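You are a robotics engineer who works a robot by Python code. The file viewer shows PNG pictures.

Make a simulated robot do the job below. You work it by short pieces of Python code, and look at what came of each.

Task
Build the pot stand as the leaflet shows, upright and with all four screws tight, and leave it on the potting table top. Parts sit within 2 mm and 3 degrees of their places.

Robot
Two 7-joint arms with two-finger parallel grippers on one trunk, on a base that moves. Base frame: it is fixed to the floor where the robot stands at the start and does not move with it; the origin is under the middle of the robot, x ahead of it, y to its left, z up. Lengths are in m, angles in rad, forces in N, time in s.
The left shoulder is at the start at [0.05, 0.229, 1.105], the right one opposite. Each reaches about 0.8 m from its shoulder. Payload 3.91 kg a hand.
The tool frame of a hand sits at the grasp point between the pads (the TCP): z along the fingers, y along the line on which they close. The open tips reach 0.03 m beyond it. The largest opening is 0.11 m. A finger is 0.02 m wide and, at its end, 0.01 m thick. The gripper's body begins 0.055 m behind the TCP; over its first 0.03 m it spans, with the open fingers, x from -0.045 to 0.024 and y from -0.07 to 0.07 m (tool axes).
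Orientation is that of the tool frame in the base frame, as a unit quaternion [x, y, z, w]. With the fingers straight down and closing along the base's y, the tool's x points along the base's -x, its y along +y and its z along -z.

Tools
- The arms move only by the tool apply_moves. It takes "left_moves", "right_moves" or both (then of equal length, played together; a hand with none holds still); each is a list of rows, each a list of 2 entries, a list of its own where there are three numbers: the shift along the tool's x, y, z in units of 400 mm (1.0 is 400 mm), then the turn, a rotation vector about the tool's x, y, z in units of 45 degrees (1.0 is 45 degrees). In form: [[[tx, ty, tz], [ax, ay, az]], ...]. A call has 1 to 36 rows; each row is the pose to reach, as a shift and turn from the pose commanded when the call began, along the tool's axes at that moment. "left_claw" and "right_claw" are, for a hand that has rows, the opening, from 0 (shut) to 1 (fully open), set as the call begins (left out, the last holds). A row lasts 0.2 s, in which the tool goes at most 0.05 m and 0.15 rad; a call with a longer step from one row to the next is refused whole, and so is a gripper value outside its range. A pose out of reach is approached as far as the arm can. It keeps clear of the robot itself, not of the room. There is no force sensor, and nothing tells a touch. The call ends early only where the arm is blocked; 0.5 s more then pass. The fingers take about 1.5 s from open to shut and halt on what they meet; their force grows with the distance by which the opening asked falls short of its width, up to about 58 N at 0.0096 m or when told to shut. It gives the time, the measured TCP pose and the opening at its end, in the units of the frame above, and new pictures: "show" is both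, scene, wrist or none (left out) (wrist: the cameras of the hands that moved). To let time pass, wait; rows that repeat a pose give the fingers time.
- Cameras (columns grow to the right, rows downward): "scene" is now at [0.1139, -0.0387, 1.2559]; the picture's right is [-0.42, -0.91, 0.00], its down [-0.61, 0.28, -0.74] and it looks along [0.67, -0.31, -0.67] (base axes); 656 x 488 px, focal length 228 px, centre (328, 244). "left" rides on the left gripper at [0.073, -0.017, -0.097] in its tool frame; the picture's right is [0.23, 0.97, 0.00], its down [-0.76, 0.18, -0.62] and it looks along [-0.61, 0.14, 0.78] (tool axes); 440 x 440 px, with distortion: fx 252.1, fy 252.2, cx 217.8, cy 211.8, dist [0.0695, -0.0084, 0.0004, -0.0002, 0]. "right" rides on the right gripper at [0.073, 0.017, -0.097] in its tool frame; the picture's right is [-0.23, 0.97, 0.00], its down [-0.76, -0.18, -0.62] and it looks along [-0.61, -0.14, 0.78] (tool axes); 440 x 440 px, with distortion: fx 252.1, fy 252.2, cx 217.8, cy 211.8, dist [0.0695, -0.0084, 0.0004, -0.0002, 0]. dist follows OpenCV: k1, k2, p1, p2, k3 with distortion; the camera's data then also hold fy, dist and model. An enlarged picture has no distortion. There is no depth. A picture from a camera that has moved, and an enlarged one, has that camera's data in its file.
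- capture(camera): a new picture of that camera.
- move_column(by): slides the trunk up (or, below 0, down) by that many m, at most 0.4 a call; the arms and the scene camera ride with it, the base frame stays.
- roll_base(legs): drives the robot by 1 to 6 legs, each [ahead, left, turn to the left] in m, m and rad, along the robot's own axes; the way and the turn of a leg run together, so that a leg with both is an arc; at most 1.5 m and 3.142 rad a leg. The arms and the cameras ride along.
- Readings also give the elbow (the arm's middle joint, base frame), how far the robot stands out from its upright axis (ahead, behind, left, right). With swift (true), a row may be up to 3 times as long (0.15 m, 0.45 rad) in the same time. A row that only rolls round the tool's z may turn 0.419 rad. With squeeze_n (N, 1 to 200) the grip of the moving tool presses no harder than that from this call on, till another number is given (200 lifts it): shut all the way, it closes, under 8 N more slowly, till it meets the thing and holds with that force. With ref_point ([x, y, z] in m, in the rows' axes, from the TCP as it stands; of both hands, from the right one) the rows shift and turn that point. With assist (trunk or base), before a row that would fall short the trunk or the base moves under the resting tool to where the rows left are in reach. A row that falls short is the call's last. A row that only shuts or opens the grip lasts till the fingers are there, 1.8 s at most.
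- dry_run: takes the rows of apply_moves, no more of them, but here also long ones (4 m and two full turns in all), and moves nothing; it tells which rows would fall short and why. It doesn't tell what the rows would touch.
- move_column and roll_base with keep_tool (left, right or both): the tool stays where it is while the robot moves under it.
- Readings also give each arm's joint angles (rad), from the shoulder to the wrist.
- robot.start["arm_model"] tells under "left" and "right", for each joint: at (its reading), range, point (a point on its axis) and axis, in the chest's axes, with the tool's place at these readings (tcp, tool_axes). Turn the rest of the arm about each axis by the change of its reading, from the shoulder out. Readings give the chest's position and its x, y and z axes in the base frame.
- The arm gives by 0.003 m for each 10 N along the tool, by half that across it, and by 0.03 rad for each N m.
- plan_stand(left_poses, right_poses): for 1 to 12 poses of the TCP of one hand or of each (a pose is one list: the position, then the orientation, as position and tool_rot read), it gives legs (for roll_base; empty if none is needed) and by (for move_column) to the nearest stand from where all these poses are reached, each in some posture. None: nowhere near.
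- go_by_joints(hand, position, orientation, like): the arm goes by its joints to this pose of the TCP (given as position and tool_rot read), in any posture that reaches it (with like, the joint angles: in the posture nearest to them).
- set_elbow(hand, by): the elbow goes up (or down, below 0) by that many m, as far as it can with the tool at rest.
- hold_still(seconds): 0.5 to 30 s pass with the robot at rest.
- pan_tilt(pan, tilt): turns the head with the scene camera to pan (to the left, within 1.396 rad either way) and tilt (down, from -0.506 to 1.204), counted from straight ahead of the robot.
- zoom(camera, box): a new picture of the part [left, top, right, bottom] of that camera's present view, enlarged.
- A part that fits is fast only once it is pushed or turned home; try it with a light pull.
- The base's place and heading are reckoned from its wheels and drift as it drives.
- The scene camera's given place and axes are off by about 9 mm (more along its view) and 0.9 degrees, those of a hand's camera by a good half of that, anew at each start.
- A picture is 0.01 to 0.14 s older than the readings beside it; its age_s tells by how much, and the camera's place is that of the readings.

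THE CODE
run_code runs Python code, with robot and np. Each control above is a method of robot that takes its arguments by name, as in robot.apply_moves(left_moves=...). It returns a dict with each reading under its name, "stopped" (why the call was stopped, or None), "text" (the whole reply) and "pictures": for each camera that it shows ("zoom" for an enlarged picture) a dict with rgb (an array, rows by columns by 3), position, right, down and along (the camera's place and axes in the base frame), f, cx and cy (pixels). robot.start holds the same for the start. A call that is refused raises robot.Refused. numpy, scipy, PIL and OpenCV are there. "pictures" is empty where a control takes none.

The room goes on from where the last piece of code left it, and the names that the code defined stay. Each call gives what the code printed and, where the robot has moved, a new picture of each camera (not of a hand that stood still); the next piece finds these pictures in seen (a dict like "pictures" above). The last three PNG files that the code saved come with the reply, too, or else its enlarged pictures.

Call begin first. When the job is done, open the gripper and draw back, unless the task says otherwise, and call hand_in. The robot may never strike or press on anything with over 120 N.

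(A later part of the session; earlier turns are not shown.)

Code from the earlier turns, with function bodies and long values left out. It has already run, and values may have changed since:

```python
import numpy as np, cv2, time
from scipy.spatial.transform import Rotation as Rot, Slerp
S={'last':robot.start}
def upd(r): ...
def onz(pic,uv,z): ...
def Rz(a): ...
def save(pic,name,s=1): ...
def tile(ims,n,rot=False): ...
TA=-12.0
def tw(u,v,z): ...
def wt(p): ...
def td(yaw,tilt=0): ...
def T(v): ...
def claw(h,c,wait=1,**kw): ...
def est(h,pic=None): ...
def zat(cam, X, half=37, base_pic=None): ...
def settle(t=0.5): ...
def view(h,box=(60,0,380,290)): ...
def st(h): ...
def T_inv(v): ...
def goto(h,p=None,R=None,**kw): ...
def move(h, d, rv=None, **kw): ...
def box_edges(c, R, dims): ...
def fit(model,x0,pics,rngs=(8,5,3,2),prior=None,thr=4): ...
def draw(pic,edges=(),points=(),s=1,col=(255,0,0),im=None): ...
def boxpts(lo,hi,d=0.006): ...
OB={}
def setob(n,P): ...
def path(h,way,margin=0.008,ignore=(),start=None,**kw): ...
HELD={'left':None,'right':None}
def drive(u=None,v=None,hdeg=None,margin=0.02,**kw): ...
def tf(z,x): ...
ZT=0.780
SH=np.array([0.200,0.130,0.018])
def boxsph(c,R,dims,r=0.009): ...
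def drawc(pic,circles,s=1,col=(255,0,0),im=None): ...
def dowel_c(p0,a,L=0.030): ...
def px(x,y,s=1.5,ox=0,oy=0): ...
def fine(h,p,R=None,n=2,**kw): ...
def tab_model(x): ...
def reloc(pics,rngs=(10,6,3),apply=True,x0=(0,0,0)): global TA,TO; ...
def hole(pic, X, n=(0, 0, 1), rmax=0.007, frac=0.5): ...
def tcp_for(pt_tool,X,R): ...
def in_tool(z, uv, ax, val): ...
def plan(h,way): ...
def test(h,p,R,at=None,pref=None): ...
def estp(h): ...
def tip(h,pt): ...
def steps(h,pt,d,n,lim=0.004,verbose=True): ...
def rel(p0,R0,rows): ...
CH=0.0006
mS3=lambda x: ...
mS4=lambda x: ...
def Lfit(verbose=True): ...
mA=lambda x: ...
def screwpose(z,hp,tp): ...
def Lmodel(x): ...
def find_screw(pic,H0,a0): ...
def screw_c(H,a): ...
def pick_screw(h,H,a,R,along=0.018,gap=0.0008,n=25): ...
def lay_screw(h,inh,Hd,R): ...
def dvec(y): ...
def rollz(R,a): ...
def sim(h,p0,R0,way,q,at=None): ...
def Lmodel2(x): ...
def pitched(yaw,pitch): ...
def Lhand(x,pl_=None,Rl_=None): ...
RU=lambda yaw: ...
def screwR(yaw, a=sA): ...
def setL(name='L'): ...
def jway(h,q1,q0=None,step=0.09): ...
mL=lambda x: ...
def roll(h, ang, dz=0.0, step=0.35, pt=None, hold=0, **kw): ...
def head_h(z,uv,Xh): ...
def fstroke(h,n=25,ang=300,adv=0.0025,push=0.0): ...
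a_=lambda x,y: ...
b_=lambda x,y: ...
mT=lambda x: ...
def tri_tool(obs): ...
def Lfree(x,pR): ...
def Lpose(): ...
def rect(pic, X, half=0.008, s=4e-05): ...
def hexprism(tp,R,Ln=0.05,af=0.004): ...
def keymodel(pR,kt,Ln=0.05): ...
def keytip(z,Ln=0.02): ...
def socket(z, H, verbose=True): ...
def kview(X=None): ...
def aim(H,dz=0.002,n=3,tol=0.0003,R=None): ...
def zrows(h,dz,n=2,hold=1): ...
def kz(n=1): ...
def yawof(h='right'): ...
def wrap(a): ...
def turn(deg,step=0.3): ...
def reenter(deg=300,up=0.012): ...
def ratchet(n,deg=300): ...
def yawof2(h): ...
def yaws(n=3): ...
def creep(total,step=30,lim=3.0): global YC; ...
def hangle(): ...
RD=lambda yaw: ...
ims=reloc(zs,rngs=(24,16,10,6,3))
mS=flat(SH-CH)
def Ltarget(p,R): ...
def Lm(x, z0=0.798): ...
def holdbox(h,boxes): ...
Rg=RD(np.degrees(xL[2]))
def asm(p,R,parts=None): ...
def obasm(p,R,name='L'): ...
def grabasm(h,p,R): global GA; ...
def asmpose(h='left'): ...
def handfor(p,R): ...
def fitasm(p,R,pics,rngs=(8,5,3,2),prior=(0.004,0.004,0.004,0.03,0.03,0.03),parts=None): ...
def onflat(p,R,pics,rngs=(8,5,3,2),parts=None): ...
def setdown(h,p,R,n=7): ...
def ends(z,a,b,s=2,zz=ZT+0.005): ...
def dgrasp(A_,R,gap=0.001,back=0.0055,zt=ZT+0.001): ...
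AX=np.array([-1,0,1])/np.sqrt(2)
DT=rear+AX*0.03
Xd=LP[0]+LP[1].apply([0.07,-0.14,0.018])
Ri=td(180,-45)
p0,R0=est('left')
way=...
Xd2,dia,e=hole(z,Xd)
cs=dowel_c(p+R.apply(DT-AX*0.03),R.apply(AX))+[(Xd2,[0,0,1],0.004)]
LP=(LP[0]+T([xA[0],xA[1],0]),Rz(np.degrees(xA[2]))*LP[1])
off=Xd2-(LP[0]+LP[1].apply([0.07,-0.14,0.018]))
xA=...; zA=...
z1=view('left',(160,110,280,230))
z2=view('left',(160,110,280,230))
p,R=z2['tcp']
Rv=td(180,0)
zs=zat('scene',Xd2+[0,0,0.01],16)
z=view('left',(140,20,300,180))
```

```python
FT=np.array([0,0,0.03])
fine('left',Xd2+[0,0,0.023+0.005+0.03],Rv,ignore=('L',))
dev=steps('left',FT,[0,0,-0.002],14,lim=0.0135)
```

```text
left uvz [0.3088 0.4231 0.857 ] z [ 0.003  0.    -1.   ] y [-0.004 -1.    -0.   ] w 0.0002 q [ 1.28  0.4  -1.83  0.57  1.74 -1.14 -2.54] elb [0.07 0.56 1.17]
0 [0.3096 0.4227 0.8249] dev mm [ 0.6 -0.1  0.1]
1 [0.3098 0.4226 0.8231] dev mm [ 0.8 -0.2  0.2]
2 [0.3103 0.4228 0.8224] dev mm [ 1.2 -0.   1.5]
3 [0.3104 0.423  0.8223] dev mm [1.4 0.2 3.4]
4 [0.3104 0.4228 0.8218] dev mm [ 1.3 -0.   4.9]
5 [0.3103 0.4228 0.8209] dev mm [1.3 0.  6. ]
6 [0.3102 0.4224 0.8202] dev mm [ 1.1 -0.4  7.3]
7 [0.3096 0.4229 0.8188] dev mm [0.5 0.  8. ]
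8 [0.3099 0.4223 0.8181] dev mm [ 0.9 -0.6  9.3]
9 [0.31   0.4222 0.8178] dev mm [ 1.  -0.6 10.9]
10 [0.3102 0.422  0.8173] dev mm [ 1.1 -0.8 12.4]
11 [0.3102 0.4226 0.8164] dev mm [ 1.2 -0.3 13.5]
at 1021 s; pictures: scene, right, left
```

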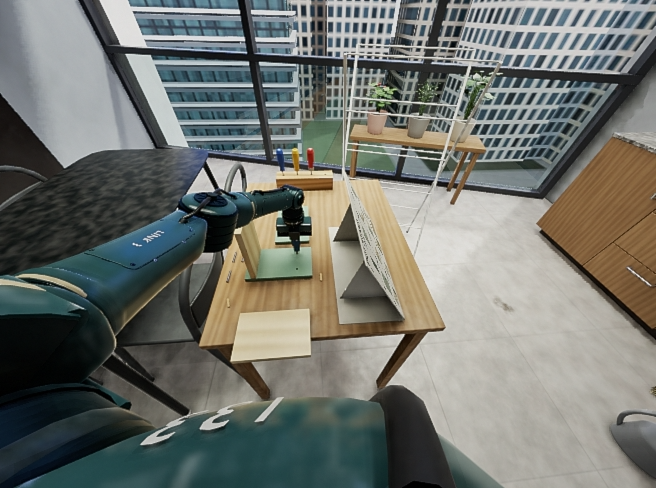

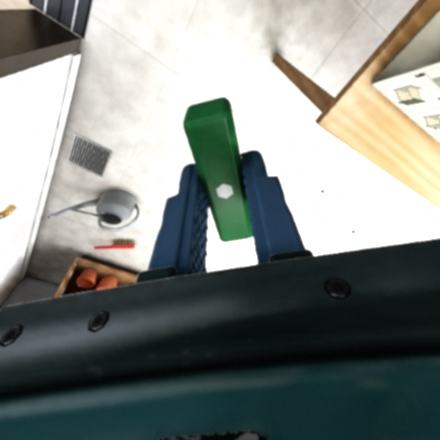

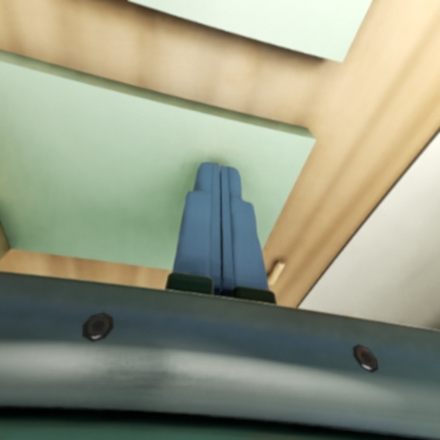

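```python
dev=steps('left',FT,[0,0,-0.0015],2,lim=0.01)
move('left',[0,0,0.024],quiet=True,margin=-1,vmax=0.015); move('left',[-0.05,0,0.10],quiet=True,vmax=0.04,hold=1)
move('left',[-0.08,0.06,0.09],vmax=0.04,hold=1)
zs=zat('scene',Xd2+[0,0,0.01],14)
Xs=LP[0]+LP[1].apply([0,-0.14,0.018]); X2,dia,e=hole(zs,Xs); print(wt(Xs),wt(X2))
save(drawc(zs,dowel_c(Xd2+(X2-Xs)-[0,0,0.012],np.array([0,0,1])),s=2),'a.png')
```

```text
0 [0.3105 0.4222 0.8161] dev mm [ 0.3 -0.4  1.2]
1 [0.3099 0.4227 0.8161] dev mm [-0.4  0.1  2.6]
left uvz [0.1796 0.4832 1.0448] z [-0.002  0.003 -1.   ] y [ 0.004 -1.    -0.003] w 0.0002 q [ 1.79  1.02 -1.93  1.76  1.65 -1.39 -1.99] elb [0.04 0.74 1.29]
[0.2379 0.4231 0.7993] [0.2157 2.6809 0.7993]
at 1026 s; pictures: scene, right, left, a.png
```

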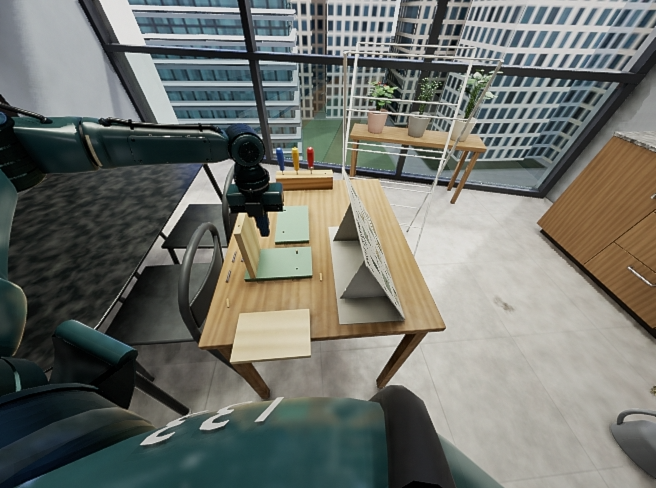

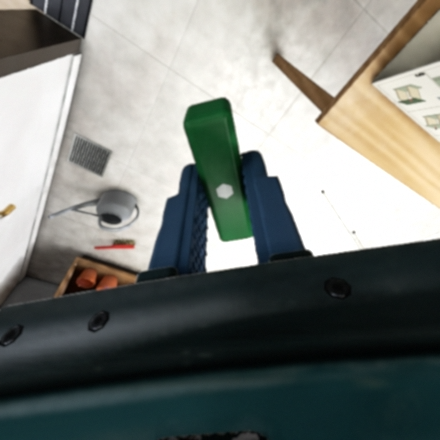

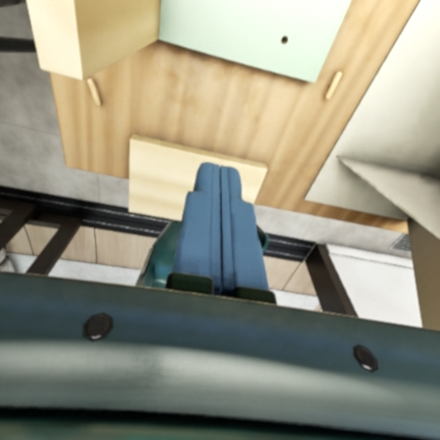

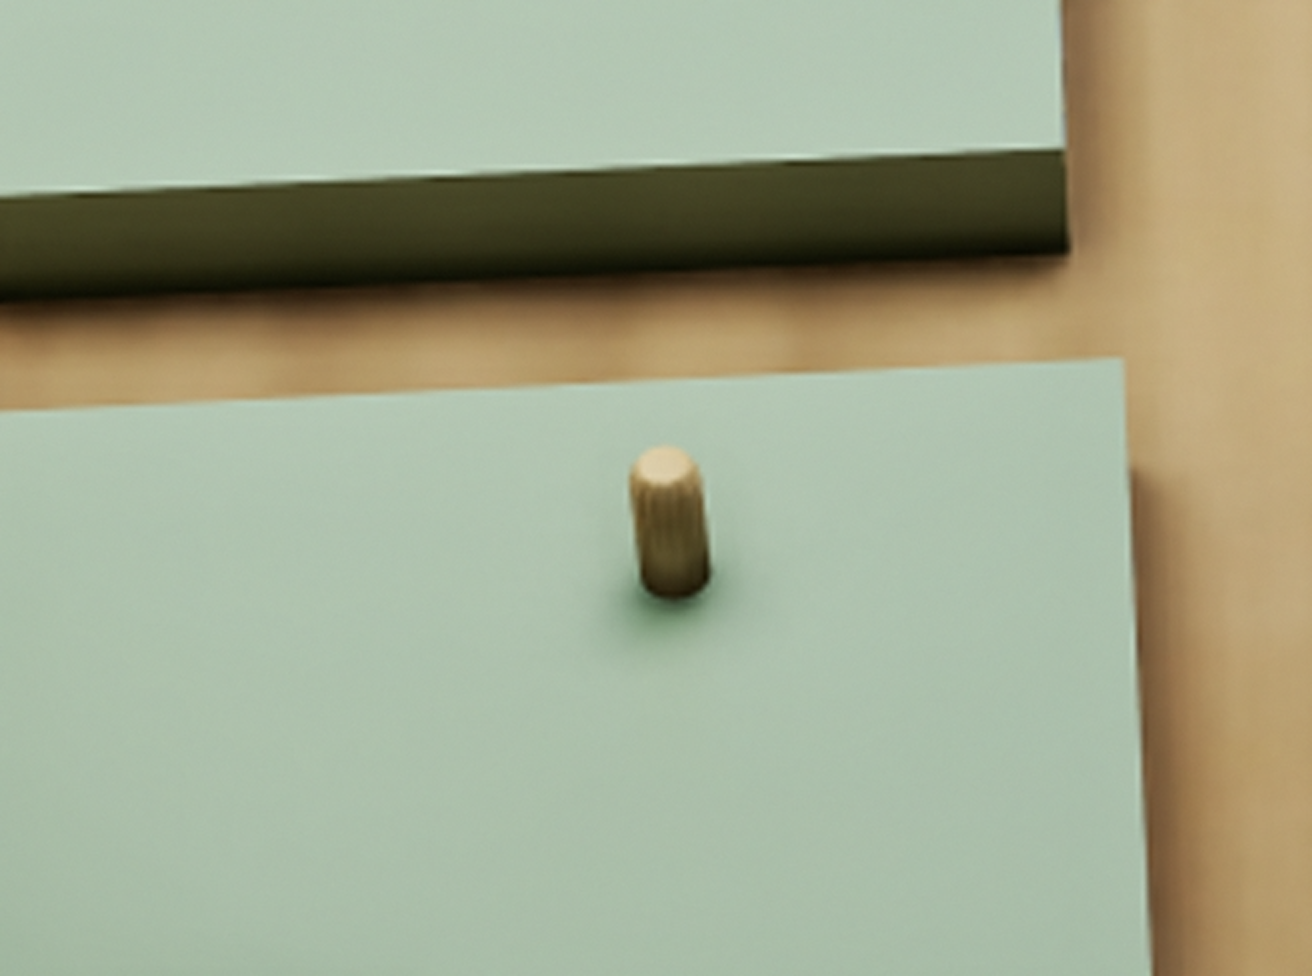

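```python
Xb=onz(zs,px(675,573,2),0.798); print('proud',head_h(zs,px(664,466,2),Xb))
for at in [(-0.60,0.35,-10,1.15),(-0.62,0.40,0,1.15),(-0.62,0.32,-25,1.2),(-0.60,0.30,0,1.2)]:
    print(at)
    for xs in ([0,1,0],[0,-1,0]):
        print('  grip',xs,test('left',tw(-0.034,0.486,0.789),tf([1,0,0],xs),at=at,pref=[0.8,0.6,-1.7,1.5,-0.6,-1.3,0]))
    print('  stand',test('left',tw(0.03,0.486,0.88),RD(0),at=at,pref=[0.8,0.6,-1.7,1.5,-0.6,-1.3,0]))
```

```text
proud 0.017658484869527147
(-0.6, 0.35, -10, 1.15)
  grip [0, 1, 0] (array([ 0.74,  0.68, -1.65,  1.53, -0.88, -1.31,  0.6 ]), 'err 0.000', 'm 0.69', {'S1': (-0.009, 'finger')})
  grip [0, -1, 0] (array([ 1.15,  0.54, -2.28,  1.53, -0.54, -1.56, -2.26]), 'err 0.000', 'm 0.29', {'S1': (-0.009, 'finger')})
  stand (array([ 1.18,  0.72, -1.93,  1.62, -0.56, -1.3 , -0.97]), 'err 0.000', 'm 0.63', {'S1': (0.036, 'hand')})
(-0.62, 0.4, 0, 1.15)
  grip [0, 1, 0] (array([ 0.82,  0.33, -1.67,  1.24, -0.86, -1.18,  0.55]), 'err 0.000', 'm 0.73', {'S1': (-0.009, 'finger')})
  grip [0, -1, 0] (array([ 1.15,  0.19, -2.27,  1.24, -0.44, -1.4 , -2.29]), 'err 0.000', 'm 0.30', {'S1': (-0.009, 'finger')})
  stand (array([ 1.21,  0.31, -1.94,  1.29, -0.48, -1.18, -0.98]), 'err 0.000', 'm 0.62', {'S1': (0.036, 'hand')})
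(-0.62, 0.32, -25, 1.2)
  grip [0, 1, 0] (array([ 0.6 ,  0.89, -1.68,  1.45, -0.87, -1.44,  0.87]), 'err 0.000', 'm 0.57', {'S1': (-0.009, 'finger')})
  grip [0, -1, 0] (array([ 0.96,  0.79, -2.25,  1.45, -0.58, -1.62, -2.07]), 'err 0.000', 'm 0.31', {'S1': (-0.009, 'finger')})
  stand (array([ 0.98,  1.03, -1.88,  1.61, -0.68, -1.35, -0.77]), 'err 0.000', 'm 0.66', {'S1': (0.036, 'hand')})
(-0.6, 0.3, 0, 1.2)
  grip [0, 1, 0] (array([ 0.77,  0.5 , -1.76,  1.2 , -0.99, -1.15,  0.81]), 'err 0.000', 'm 0.81', {'S1': (-0.009, 'finger')})
  grip [0, -1, 0] (array([ 1.03,  0.39, -2.26,  1.2 , -0.67, -1.35, -2.14]), 'err 0.000', 'm 0.31', {'S1': (-0.009, 'finger')})
  stand (array([ 1.13,  0.52, -1.98,  1.32, -0.69, -1.13, -0.8 ]), 'err 0.000', 'm 0.58', {'S1': (0.036, 'hand')})
at 1026 s; pictures: none, as the robot has not moved
```

```python
move('left',[0,0.07,0.03],quiet=True)
r=drive(-0.60,0.34)
upd(robot.pan_tilt(pan=0.5,tilt=0.7))
Rg=tf([1,0,0],[0,1,0])
p0,R0=est('left')
way=[(tw(-0.08,0.50,1.0),td(180,-50)),(tw(-0.10,0.49,0.92),rollz(RD(0),-45)),(tw(-0.11,0.486,0.80),Rg)]
print(T_inv(rollz(RD(0),-90).apply([1,0,0])))
qs=sim('left',p0,R0,way,np.array(S['last']['left_joint angles']))
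zs=zat('scene',tw(0.2,0.40,ZT),70); ims=reloc([zs],rngs=(16,10,6,3)); save(ims[0],'a.png',1.5)
```

```text
ride clear {'L': (0.05, 'left'), 'door': (-0.022, 'right')}
Traceback (most recent call last):
  File "code190", line 2, in <module>
    r=drive(-0.60,0.34)
  File "code48", line 33, in drive
    if u is not None and not r['stopped']: r=go(tw(u,v,0)-base()[0],0)
                                             ~~^^^^^^^^^^^^^^^^^^^^^^^
  File "code48", line 27, in go
    if any(v[0]<margin for v in c.values()): raise RuntimeError('ride clearance')
                                             ^^^^^^^^^^^^^^^^^^^^^^^^^^^^^^^^^^^^
RuntimeError: ride clearance
at 1027 s; pictures: scene, left
```

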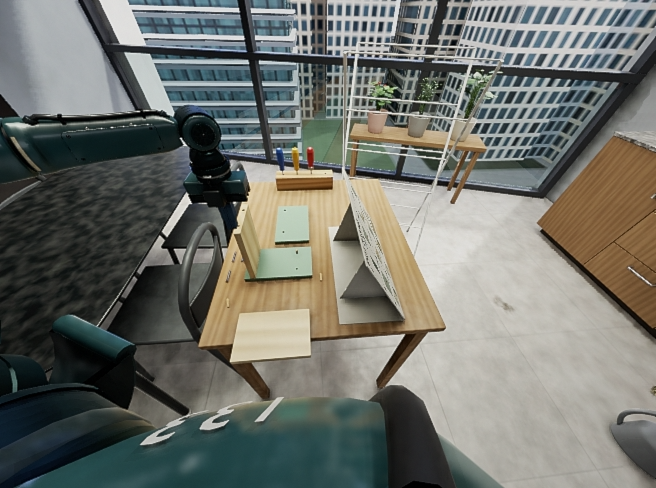

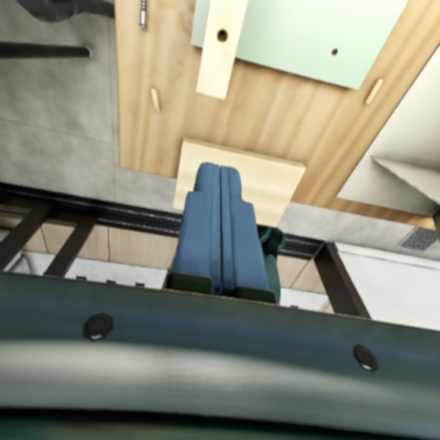

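```python
P=OB['door'].data; print(P.min(0),P.max(0)); print(np.unique(P[:,:2].round(1),axis=0).tolist())
r=drive(hdeg=0)
r=drive(-0.60,0.41)
upd(robot.pan_tilt(pan=0.1,tilt=0.7))
zs=zat('scene',tw(0.2,0.40,ZT),70); ims=reloc([zs],rngs=(16,10,6,3)); save(ims[0],'a.png',1.5)
Rg=tf([1,0,0],[0,1,0]); st('left'); st('right')
p0,R0=est('left')
way=[(tw(-0.10,0.62,1.03),td(190,-50)),(tw(-0.10,0.52,0.94),rollz(RD(0),-45)),(tw(-0.11,0.486,0.80),Rg)]
print(T_inv(rollz(RD(0),-90).apply([1,0,0])))
qs=sim('left',p0,R0,way,np.array(S['last']['left_joint angles']))
```

```text
[-0.78 -1.5   0.5 ] [-0.78  0.    1.6 ]
[[-0.8, -1.5], [-0.8, -1.4], [-0.8, -1.3], [-0.8, -1.2], [-0.8, -1.1], [-0.8, -1.0], [-0.8, -0.9], [-0.8, -0.8], [-0.8, -0.7], [-0.8, -0.6], [-0.8, -0.5], [-0.8, -0.4], [-0.8, -0.3], [-0.8, -0.2], [-0.8, -0.1], [-0.8, 0.0]]
ride clear {'L': (0.05, 'left')}
base [-0.3701  0.3984  0.    ] 0.31 None
base [-0.5937  0.41    0.    ] 0.25 None
n 135 med px 0.23
table shift [ 0.0047 -0.0029 -0.0066]
left uvz [-0.1759  0.7814  1.0741] z [-0.002  0.001 -1.   ] y [ 0.432 -0.902 -0.002] w 0.0002 q [ 1.85  1.22 -1.89  1.82  1.65 -1.49 -2.13] elb [-0.44  0.93  1.29]
right uvz [-0.335   0.0869  1.2699] z [ 0.008  0.002 -1.   ] y [0.335 0.942 0.005] w 0.021 q [ 2.61  1.39 -1.88  2.21 -0.97  2.01 -1.86] elb [-0.5  -0.12  1.32]
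[0. 1. 0.]
  start [ 1.85  1.22 -1.89  1.82  1.65 -1.49 -2.13] end [ 0.66  0.21 -1.87  1.05 -0.95 -1.36  0.76] margin 0.38 min|q6| 1.21 maxstep 0.12 err 0.000 {'S1': (0.037, 'finger')}
at 1031 s; pictures: scene, right, left, a.png
```

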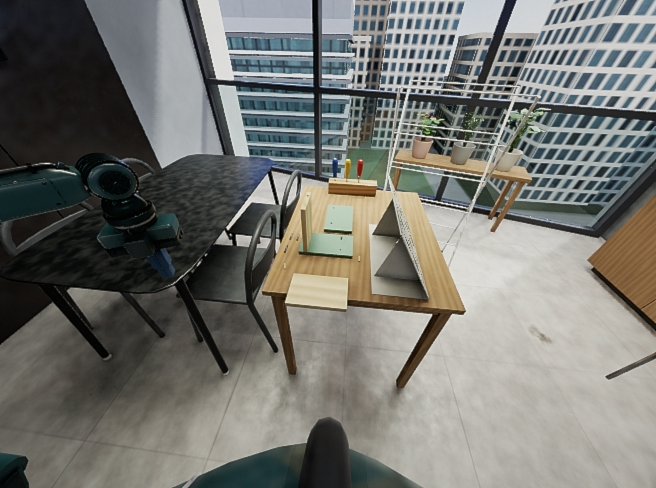

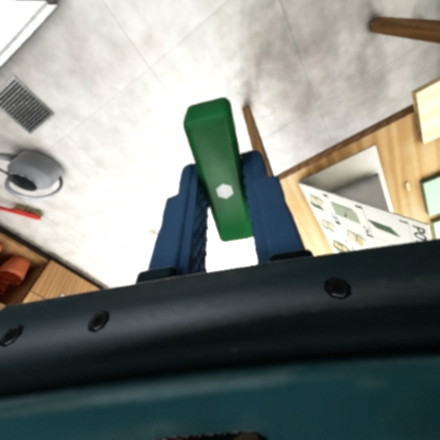

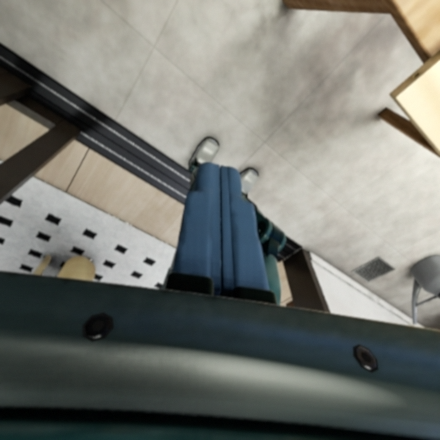

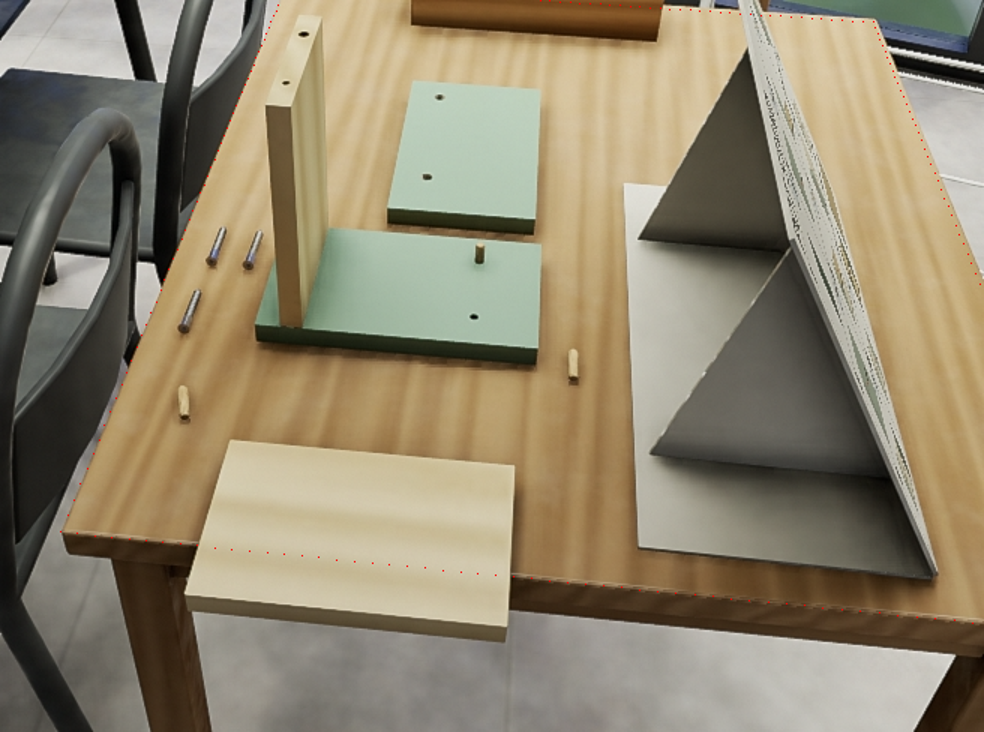

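```python
path('left',way,vmax=0.04,claw=0.45,squeeze_n=200,hold=1); st('left')
z=view('left',(20,0,420,290)); zs=zat('scene',tw(0.02,0.49,ZT),40)
xS=fit(mS,[0.02,0.487,np.pi/2,ZT],[z,zs],rngs=(12,8,5,3)); print(xS)
save(tile([draw(z,mS(xS),s=1.5),draw(zs,mS(xS)+tab_model([0,0,0]),s=1.5)],2),'a.png')
```

```text
clear {'S1': (0.035, 'finger')}
left uvz [-0.1106  0.4857  0.8013] z [1.    0.001 0.004] y [-0.004  0.003  1.   ] w 0.0498 q [ 0.64  0.21 -1.84  1.06 -0.97 -1.36  0.75] elb [-0.38  0.69  1.01]
left uvz [-0.1106  0.4857  0.8013] z [1.    0.001 0.004] y [-0.004  0.003  1.   ] w 0.0498 q [ 0.64  0.21 -1.84  1.06 -0.97 -1.36  0.75] elb [-0.38  0.69  1.01]
n 269 med px 0.14
[0.0143 0.4854 1.5729 0.7805]
at 1036 s; pictures: scene, left, a.png
```

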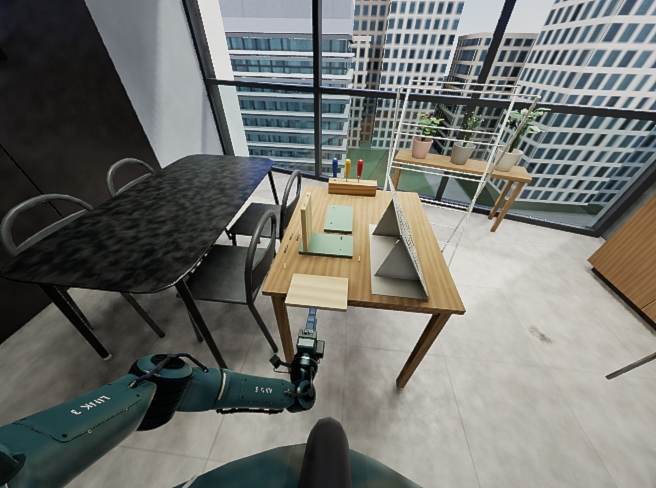

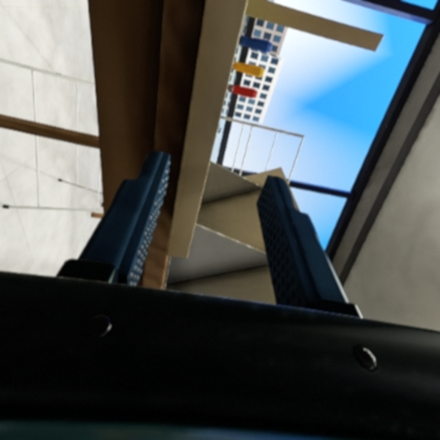

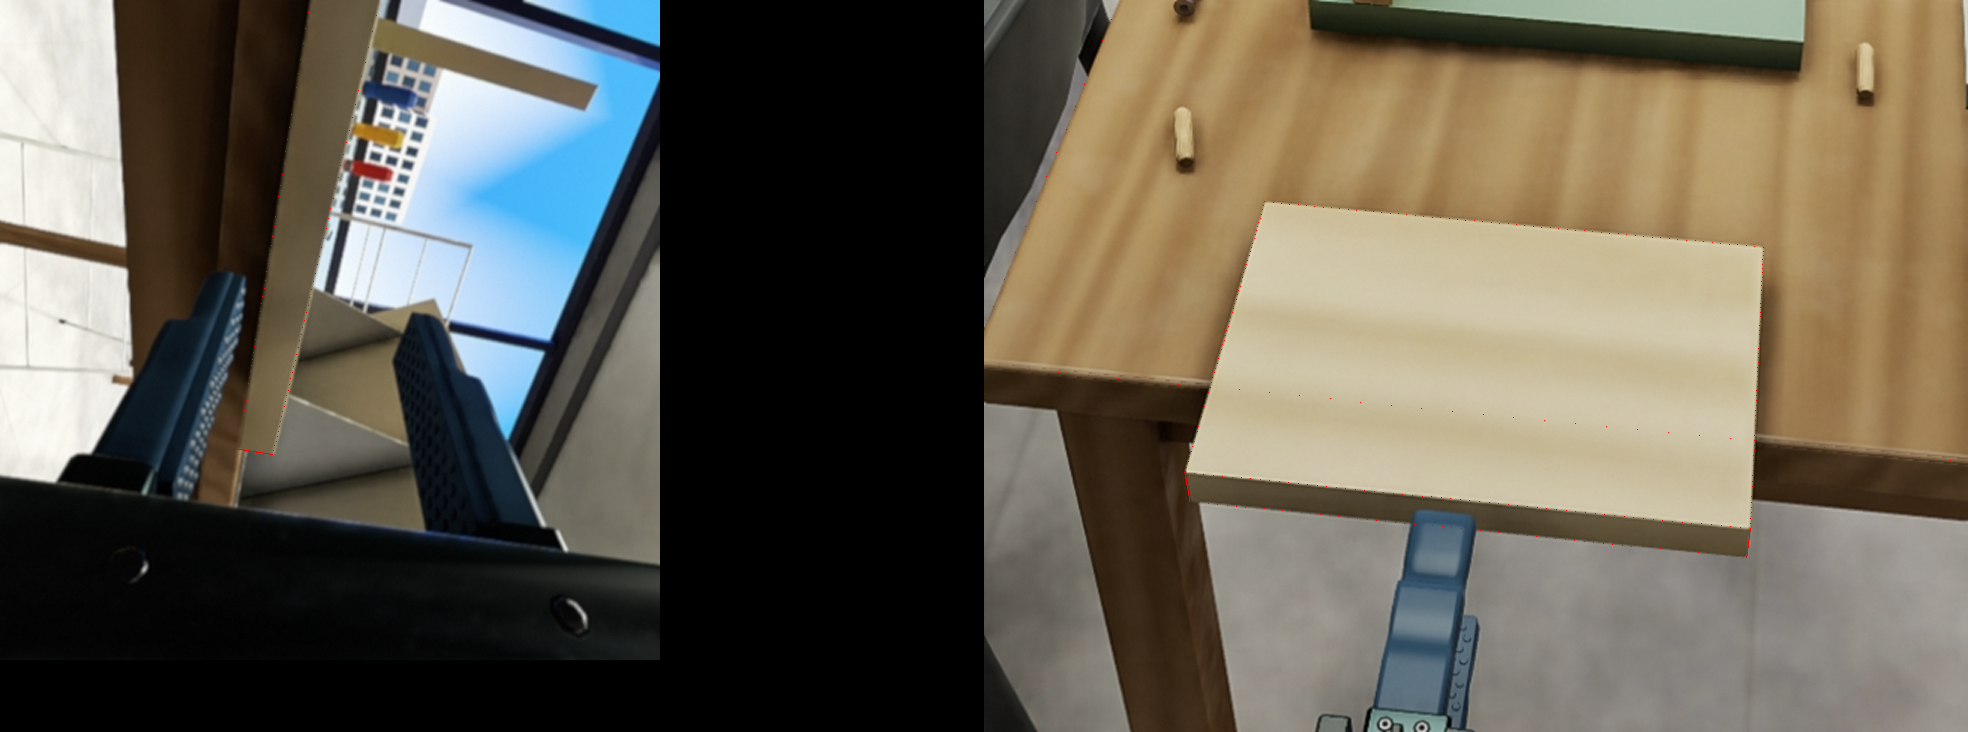

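```python
e=[wt(onz(zs,px(x,y,1.5,984),0.779)) for x,y in ((1100,372),(1900,449))]; print(e)
ue=min(e[0][0],e[1][0]); pg=tw(ue-0.005-0.03,xS[1],0.7895); print(wt(pg))
goto('left',pg+T([-0.05,0,0]),Rg,quiet=True,ignore=('S1',),hold=1)
goto('left',pg,Rg,quiet=True,vmax=0.015,ignore=('S1',),hold=1); fine('left',pg,Rg,ignore=('S1',))
claw('left',0.0,2,squeeze_n=200); settle(0.5); st('left')
ph,Rh=estp('left')
GS=(Rh.inv().apply(tw(xS[0],xS[1],0.7895)-ph),Rh.inv()*Rz(TA+np.degrees(xS[2]))); print(GS[0])
OB.pop('S1',None); HELD['left']=boxsph(GS[0],GS[1],SH)
move('left',[0,0,0.03],vmax=0.01,hold=1); move('left',[0,0,0.14],vmax=0.025,hold=1)
```

```text
[array([0.0025, 0.633 , 0.779 ]), array([0.0034, 0.3309, 0.779 ])]
[-0.0325  0.4854  0.7895]
left uvz [-0.0321  0.4855  0.7893] z [ 1.    -0.009  0.   ] y [-0.    -0.005  1.   ] w 0.0498 q [ 0.69  0.01 -1.82  0.58 -1.   -1.12  0.96] elb [-0.36  0.63  1.01]
left uvz [-0.032   0.4858  0.7897] z [ 1.    -0.007  0.002] y [-0.002 -0.004  1.   ] w 0.0176 q [ 0.69  0.01 -1.82  0.58 -1.   -1.12  0.96] elb [-0.36  0.63  1.01]
[-0.0001 -0.0001  0.046 ]
left uvz [-0.0316  0.4859  0.8187] z [ 1.    -0.008 -0.005] y [ 0.005 -0.006  1.   ] w 0.0176 q [ 0.76  0.13 -1.83  0.86 -0.91 -1.18  0.81] elb [-0.35  0.66  1.03]
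left uvz [-0.0327  0.4858  0.9586] z [ 1.    -0.008 -0.005] y [ 0.005 -0.006  1.   ] w 0.0176 q [ 0.94  0.4  -1.71  1.51 -0.72 -1.28  0.39] elb [-0.32  0.74  1.08]
at 1045 s; pictures: scene, left
```

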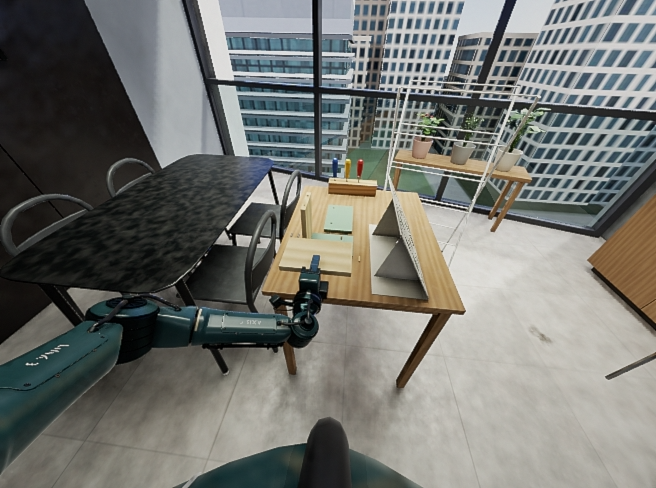

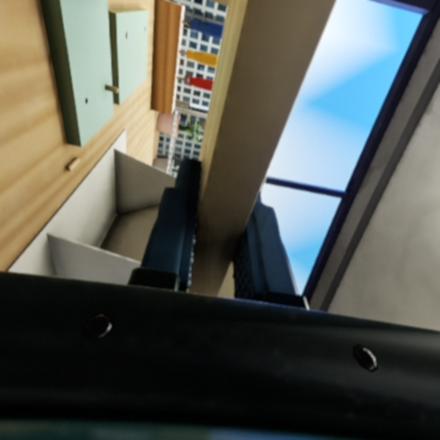

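```python
goto('left',tw(-0.03,0.50,0.98),rollz(Rg,-50),wmax=0.1,hold=1)
def spose(h='left'):
    ph,Rh=estp(h); return ph+Rh.apply(GS[0]),Rh*GS[1]
c,Rs=spose(); ax=Rs.apply([1,0,0]); ax*=np.sign(ax[2]); z1=zat('scene',c+ax*0.1,35)
goto('left',tw(-0.03,0.50,0.98),Rg,wmax=0.12,quiet=True); goto('left',tw(0.02,0.47,0.94),RD(0),wmax=0.1,hold=1)
c,Rs=spose(); z2=zat('scene',c,62); z=view('left',(100,0,400,290))
def fitbox(c,R,dims,pics,rngs=(8,5,3,2),prior=(0.003,0.003,0.003,0.03,0.03,0.03)):
    P=lambda x:(c+R.apply(x[:3]),R*Rot.from_rotvec(x[3:]))
    x=fit(lambda x:box_edges(*P(x),np.array(dims)-CH),np.zeros(6),pics,rngs=rngs,prior=list(prior)); print('fit',(x[:3]*1e3).round(1),np.degrees(x[3:]).round(2)); return P(x)
c,Rs=fitbox(c,Rs,SH,[z2,z])
ph,Rh=estp('left'); GS=(Rh.inv().apply(c-ph),Rh.inv()*Rs)
print(T_inv(Rs.apply([1,0,0])),wt(c))
save(tile([z1,draw(z2,box_edges(c,Rs,SH-CH))],2),'a.png',1.5)
```

```text
left uvz [-0.0293  0.5003  0.9793] z [1.    0.005 0.   ] y [-0.004  0.765  0.644] w 0.0176 q [ 0.83  0.45 -1.51  1.58 -0.78 -1.2   1.14] elb [-0.34  0.76  1.06]
left uvz [0.0206 0.4692 0.9402] z [ 1.    -0.002  0.001] y [-0.002 -1.    -0.003] w 0.0176 q [ 1.18  0.17 -2.1   1.19 -0.45 -1.27 -0.86] elb [-0.27  0.68  1.13]
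n 182 med px 0.21
fit [ 0.2 -0.  -0.4] [ 0.18 -0.02  0.46]
[-0.0175  0.0008  0.9998] [0.0671 0.4699 0.9405]
at 1053 s; pictures: scene, left, a.png
```

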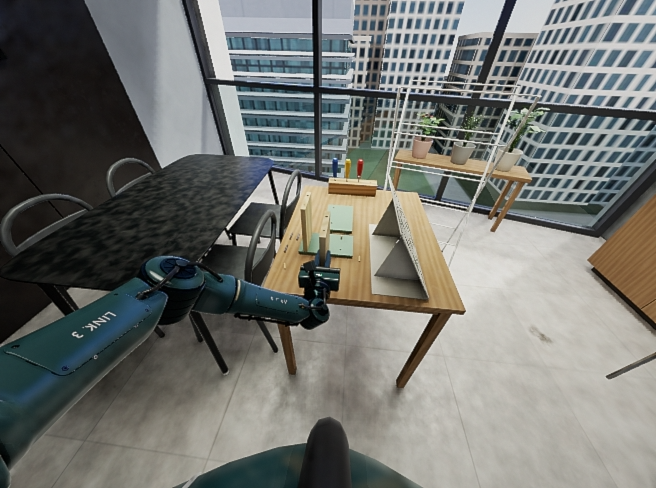

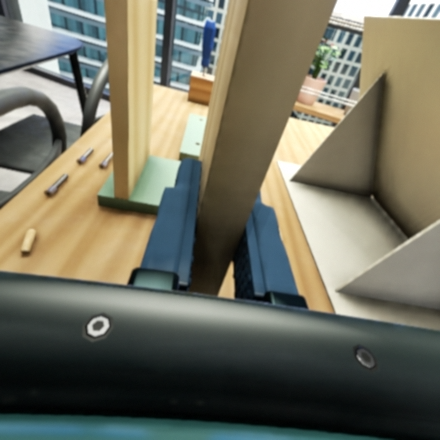

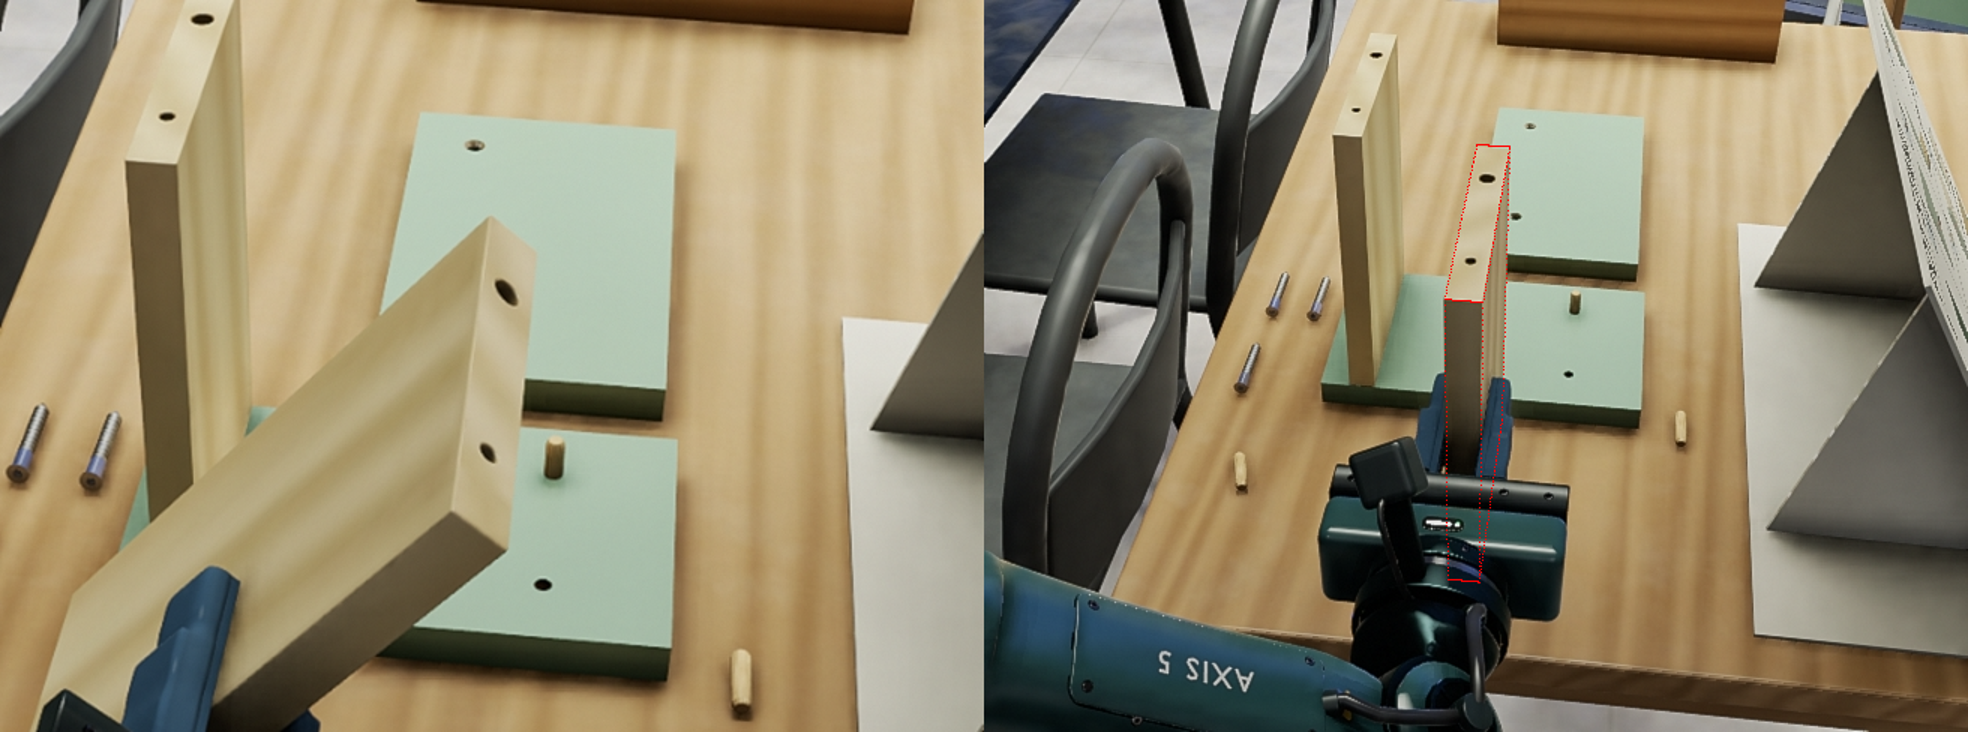

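```python
M=np.array([T([0,0,1]),T([np.sign(T_inv(Rs.apply([0,1,0]))[0]),0,0]),[0,0,0]],float);M[2]=np.cross(M[0],M[1]);Rst=Rot.from_matrix(M.T); print((Rst.inv()*Rs).magnitude())
Rh=Rst*GS[1].inv(); ph=tw(0.09,0.47,0.8805)-Rh.apply(GS[0])
goto('left',ph+[0,0,0.012],Rh,vmax=0.015,quiet=True,hold=1); fine('left',ph+[0,0,0.005],Rh)
dev=steps('left',np.zeros(3),[0,0,-0.002],7,lim=0.002)
c,Rs=spose(); print(T_inv(Rs.apply([1,0,0])),wt(c))
```

```text
0.01794172995743058
left uvz [0.0431 0.4699 0.884 ] z [ 1.    -0.007 -0.016] y [-0.007 -1.    -0.004] w 0.0176 q [ 1.04  0.04 -2.11  0.81 -0.52 -1.11 -0.72] elb [-0.29  0.64  1.09]
0 [0.044  0.469  0.8825] dev mm [ 0.4 -0.8  0.1]
1 [0.0441 0.4698 0.8811] dev mm [ 0.5 -0.1  0.8]
2 [0.0444 0.4709 0.8813] dev mm [0.8 1.  3. ]
[-0.0075  0.0005  1.    ] [0.0905 0.471  0.881 ]
at 1057 s; pictures: scene, left
```

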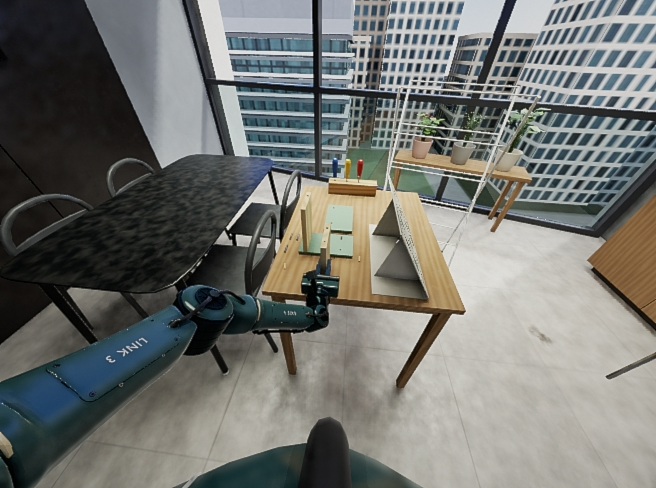

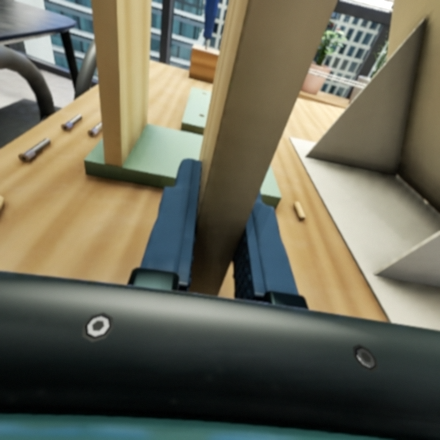

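```python
move('left',[0,0,0.002],quiet=True,hold=1)
claw('left',0.19,2); claw('left',0.25,2); claw('left',0.45,2)
HELD['left']=np.zeros((0,4)); setob('S1',boxpts(np.array([0.0255,0.462,ZT]),np.array([0.1555,0.48,0.981])))
move('left',[-0.10,0,0.0],vmax=0.02,ignore=('S1',))
path('left',[(tw(-0.06,0.52,1.04),RD(0)),(tw(-0.08,0.66,1.12),td(195,-30)),(tw(-0.10,0.72,1.12),td(205,0))],vmax=0.04)
z=zat('scene',tw(0.15,0.47,0.88),50); save(z,'a.png',1.5)
```

```text
clear {'S1': (0.012, 'finger')}
left uvz [-0.0579  0.4699  0.8823] z [ 1.    -0.008 -0.011] y [-0.009 -1.    -0.003] w 0.0494 q [ 1.05  0.18 -2.17  1.29 -0.53 -1.46 -0.83] elb [-0.3   0.68  1.09]
clear {'S1': (0.054, 'finger')}
left uvz [-0.0996  0.7193  1.1202] z [-0.002  0.001 -1.   ] y [ 0.426 -0.905 -0.002] w 0.0494 q [ 1.82  0.91 -1.77  1.54  1.72 -1.58 -2.09] elb [-0.36  0.87  1.31]
at 1066 s; pictures: scene, left, a.png
```

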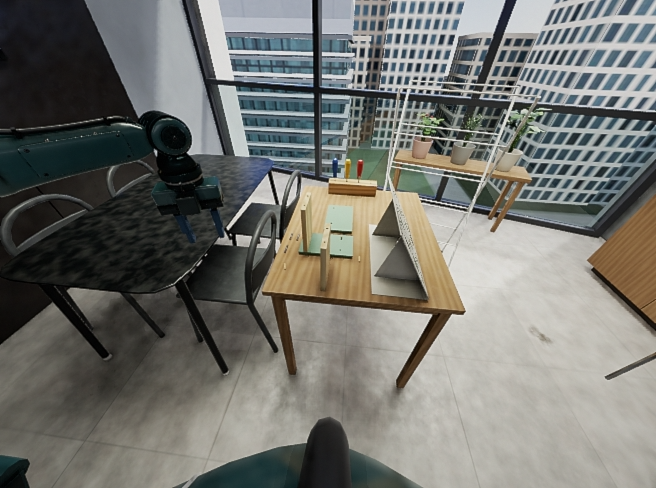

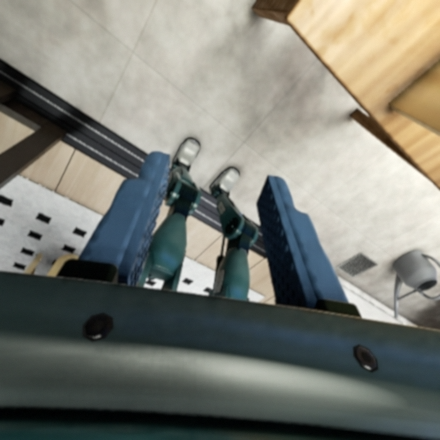

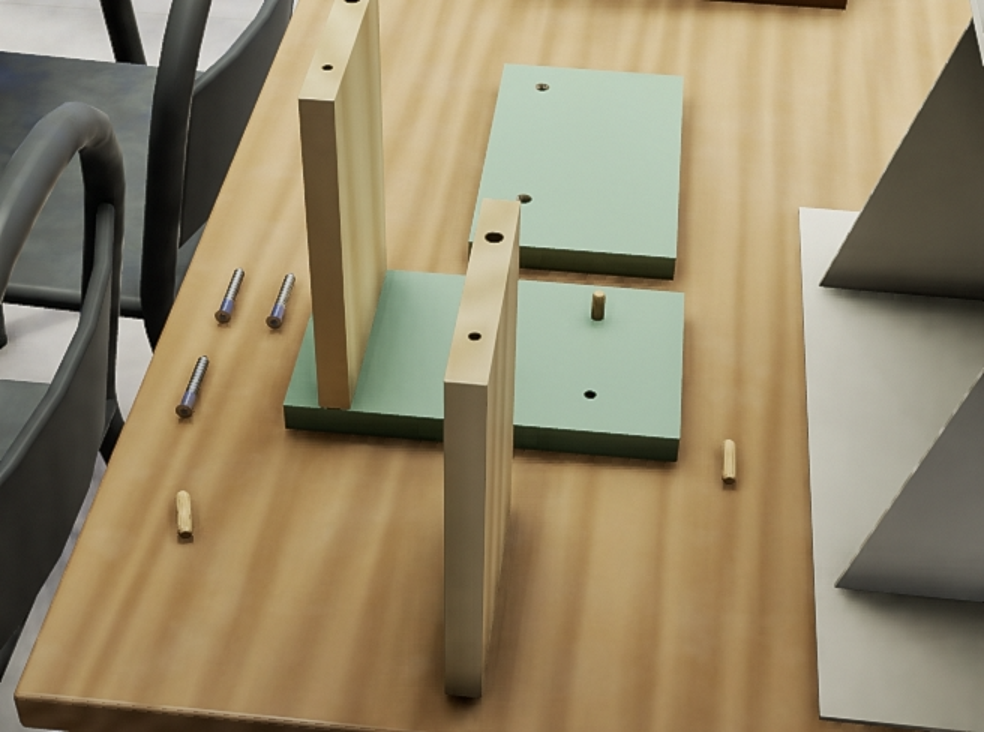

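```python
r=drive(-0.345,0.41); r=drive(hdeg=-25)
upd(robot.pan_tilt(pan=0.4,tilt=0.8))
goto('left',tw(0.12,0.62,1.13),td(180,0),quiet=True)
ims=reloc([zat('scene',tw(0.25,0.34,ZT),120)],rngs=(16,10,6,3))
zs=zat('scene',tw(0.17,0.48,0.88),80)
cS,Rs=fitbox(tw(0.0905,0.471,0.8805),Rst,SH,[zs],rngs=(14,8,5,3),prior=(0.001,0.02,0.02,0.05,1e-4,1e-4)); print(wt(cS))
LP=onflat(tw(0.233,0.564,0.7805),Rz(TA),[zs],rngs=(14,8,5,3)); print(wt(LP[0]))
save(draw(zs,asm(*LP)+box_edges(cS,Rs,SH-CH),s=2),'a.png')
```

```text
base [-0.3499  0.4123  0.    ] 0.57 None
base [-0.346   0.4108  0.    ] -25.04 None
n 188 med px 0.29
table shift [-0.006   0.0011  0.0051]
n 119 med px 0.13
fit [ 0.  -6.7  0.6] [-0.16 -0.    0.  ]
[0.0972 0.4704 0.8805]
n 203 med px 0.19
fit [ 3.2 -0.4  0.9] [ 0.   -0.    0.04]
[0.2362 0.5636 0.7814]
at 1072 s; pictures: scene, right, left, a.png
```

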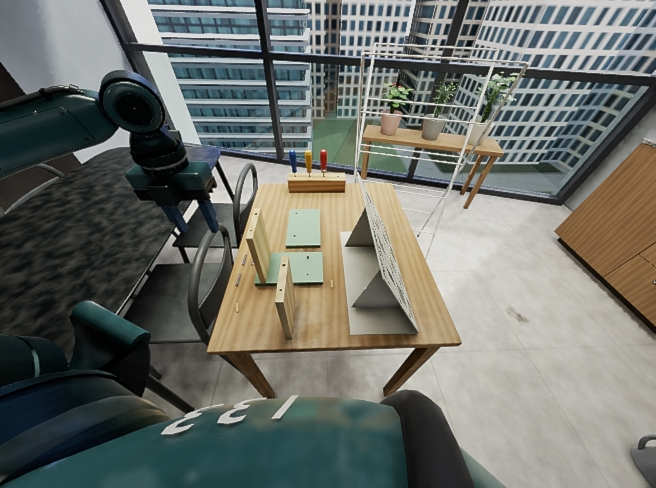

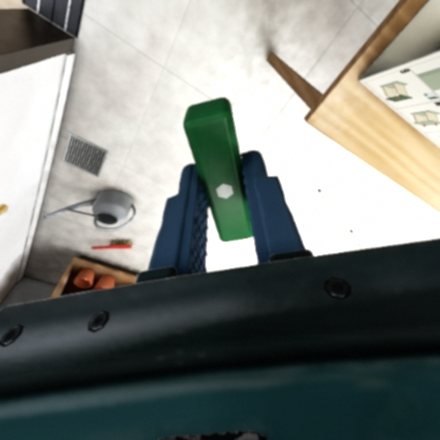

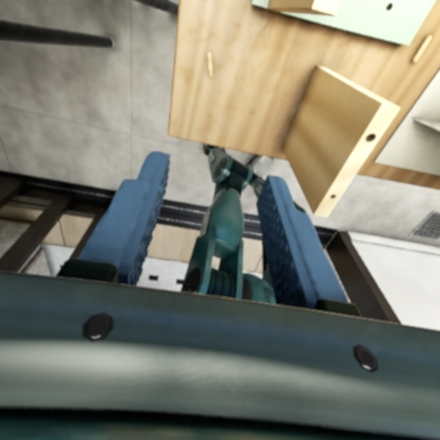

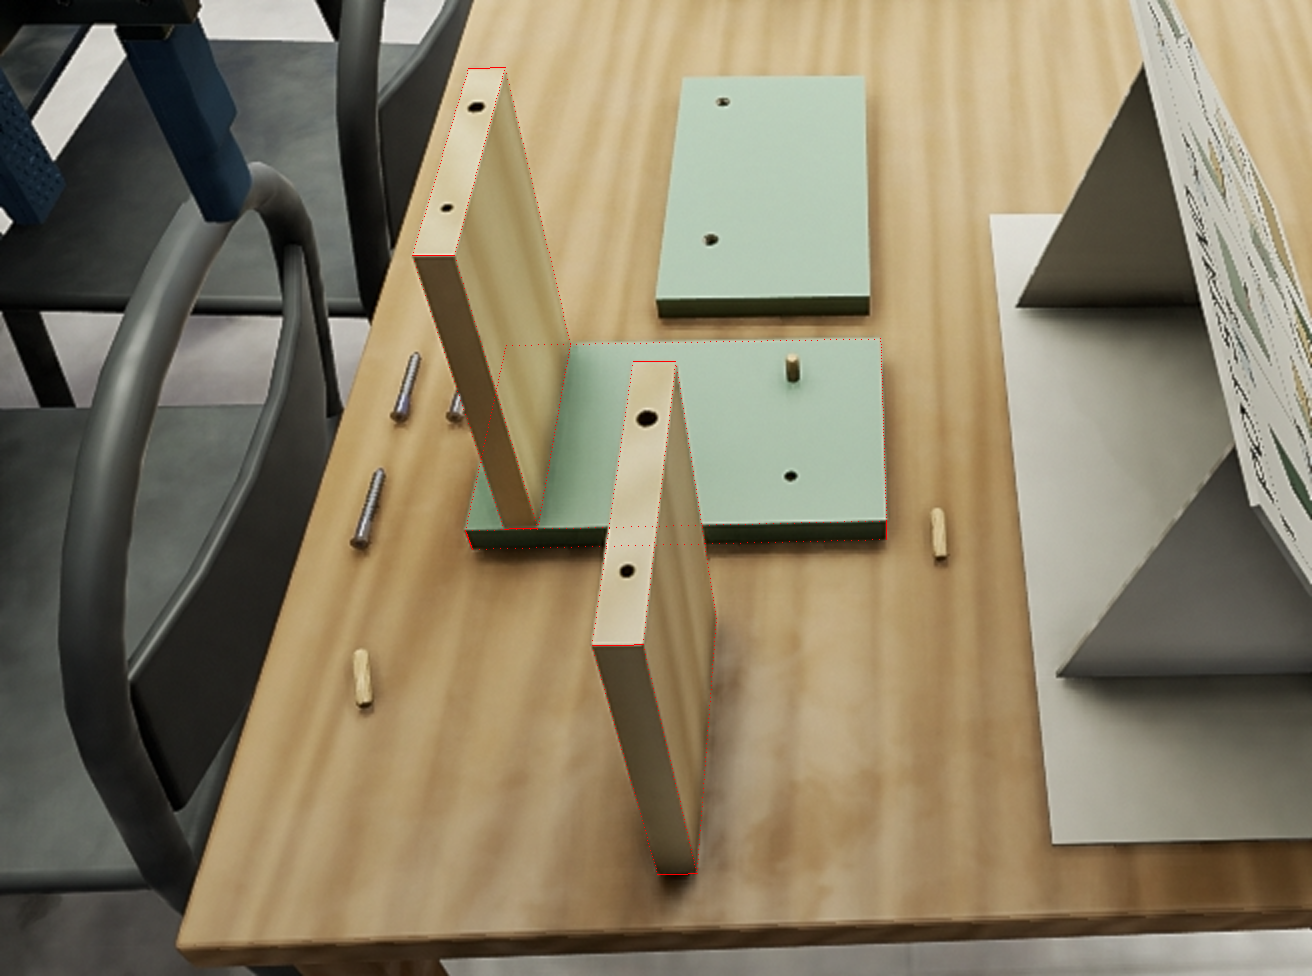

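```python
obasm(*LP); Rv=td(180,0)
goto('left',tw(0.132,0.4704,1.03),Rv,vmax=0.04,hold=1)
z=view('left',(100,20,380,290))
cS,Rs=fitbox(cS,Rs,SH,[z],rngs=(10,5,3),prior=(0.0005,0.02,0.02,0.05,1e-4,1e-4)); print(wt(cS))
fy=Rs.apply([0,1,0]); fy*=np.sign(fy@T([1,0,0])); yaw=np.degrees(np.arctan2(*T_inv(fy)[1::-1])); print(yaw)
Rv=td(180+yaw,0); pg=cS+fy*0.035+[0,0,0.1-0.035]
goto('left',pg+[0,0,0.075],Rv,quiet=True,hold=1,ignore=('S1',))
goto('left',pg,Rv,vmax=0.015,hold=1,ignore=('S1',)); fine('left',pg,Rv,ignore=('S1',))
z=view('left',(100,20,380,290)); save(draw(z,box_edges(cS,Rs,SH-CH),s=2),'a.png')
```

```text
clear {'S1': (0.026, 'finger')}
left uvz [0.1338 0.4699 1.0288] z [-0.002  0.006 -1.   ] y [ 0.008 -1.    -0.006] w 0.0494 q [ 1.71  1.04 -1.87  2.03  1.55 -1.38 -1.71] elb [0.07 0.76 1.28]
n 109 med px 0.2
fit [ 1.6 -1.2  0.6] [-0.19  0.   -0.  ]
[0.0984 0.4698 0.8821]
-0.6397603235570324
clear {'L': (0.058, 'hand'), 'S1': (0.011, 'finger')}
left uvz [0.1343 0.4676 0.9472] z [-0.002 -0.004 -1.   ] y [-0.011 -1.     0.004] w 0.0494 q [ 1.53  0.99 -1.93  1.96  1.4  -1.21 -1.71] elb [0.08 0.74 1.25]
left uvz [0.1335 0.4704 0.9469] z [ 0.004  0.002 -1.   ] y [-0.01  -1.    -0.002] w 0.0494 q [ 1.57  0.99 -1.97  1.97  1.4  -1.2  -1.7 ] elb [0.08 0.74 1.25]
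at 1077 s; pictures: scene, left, a.png
```

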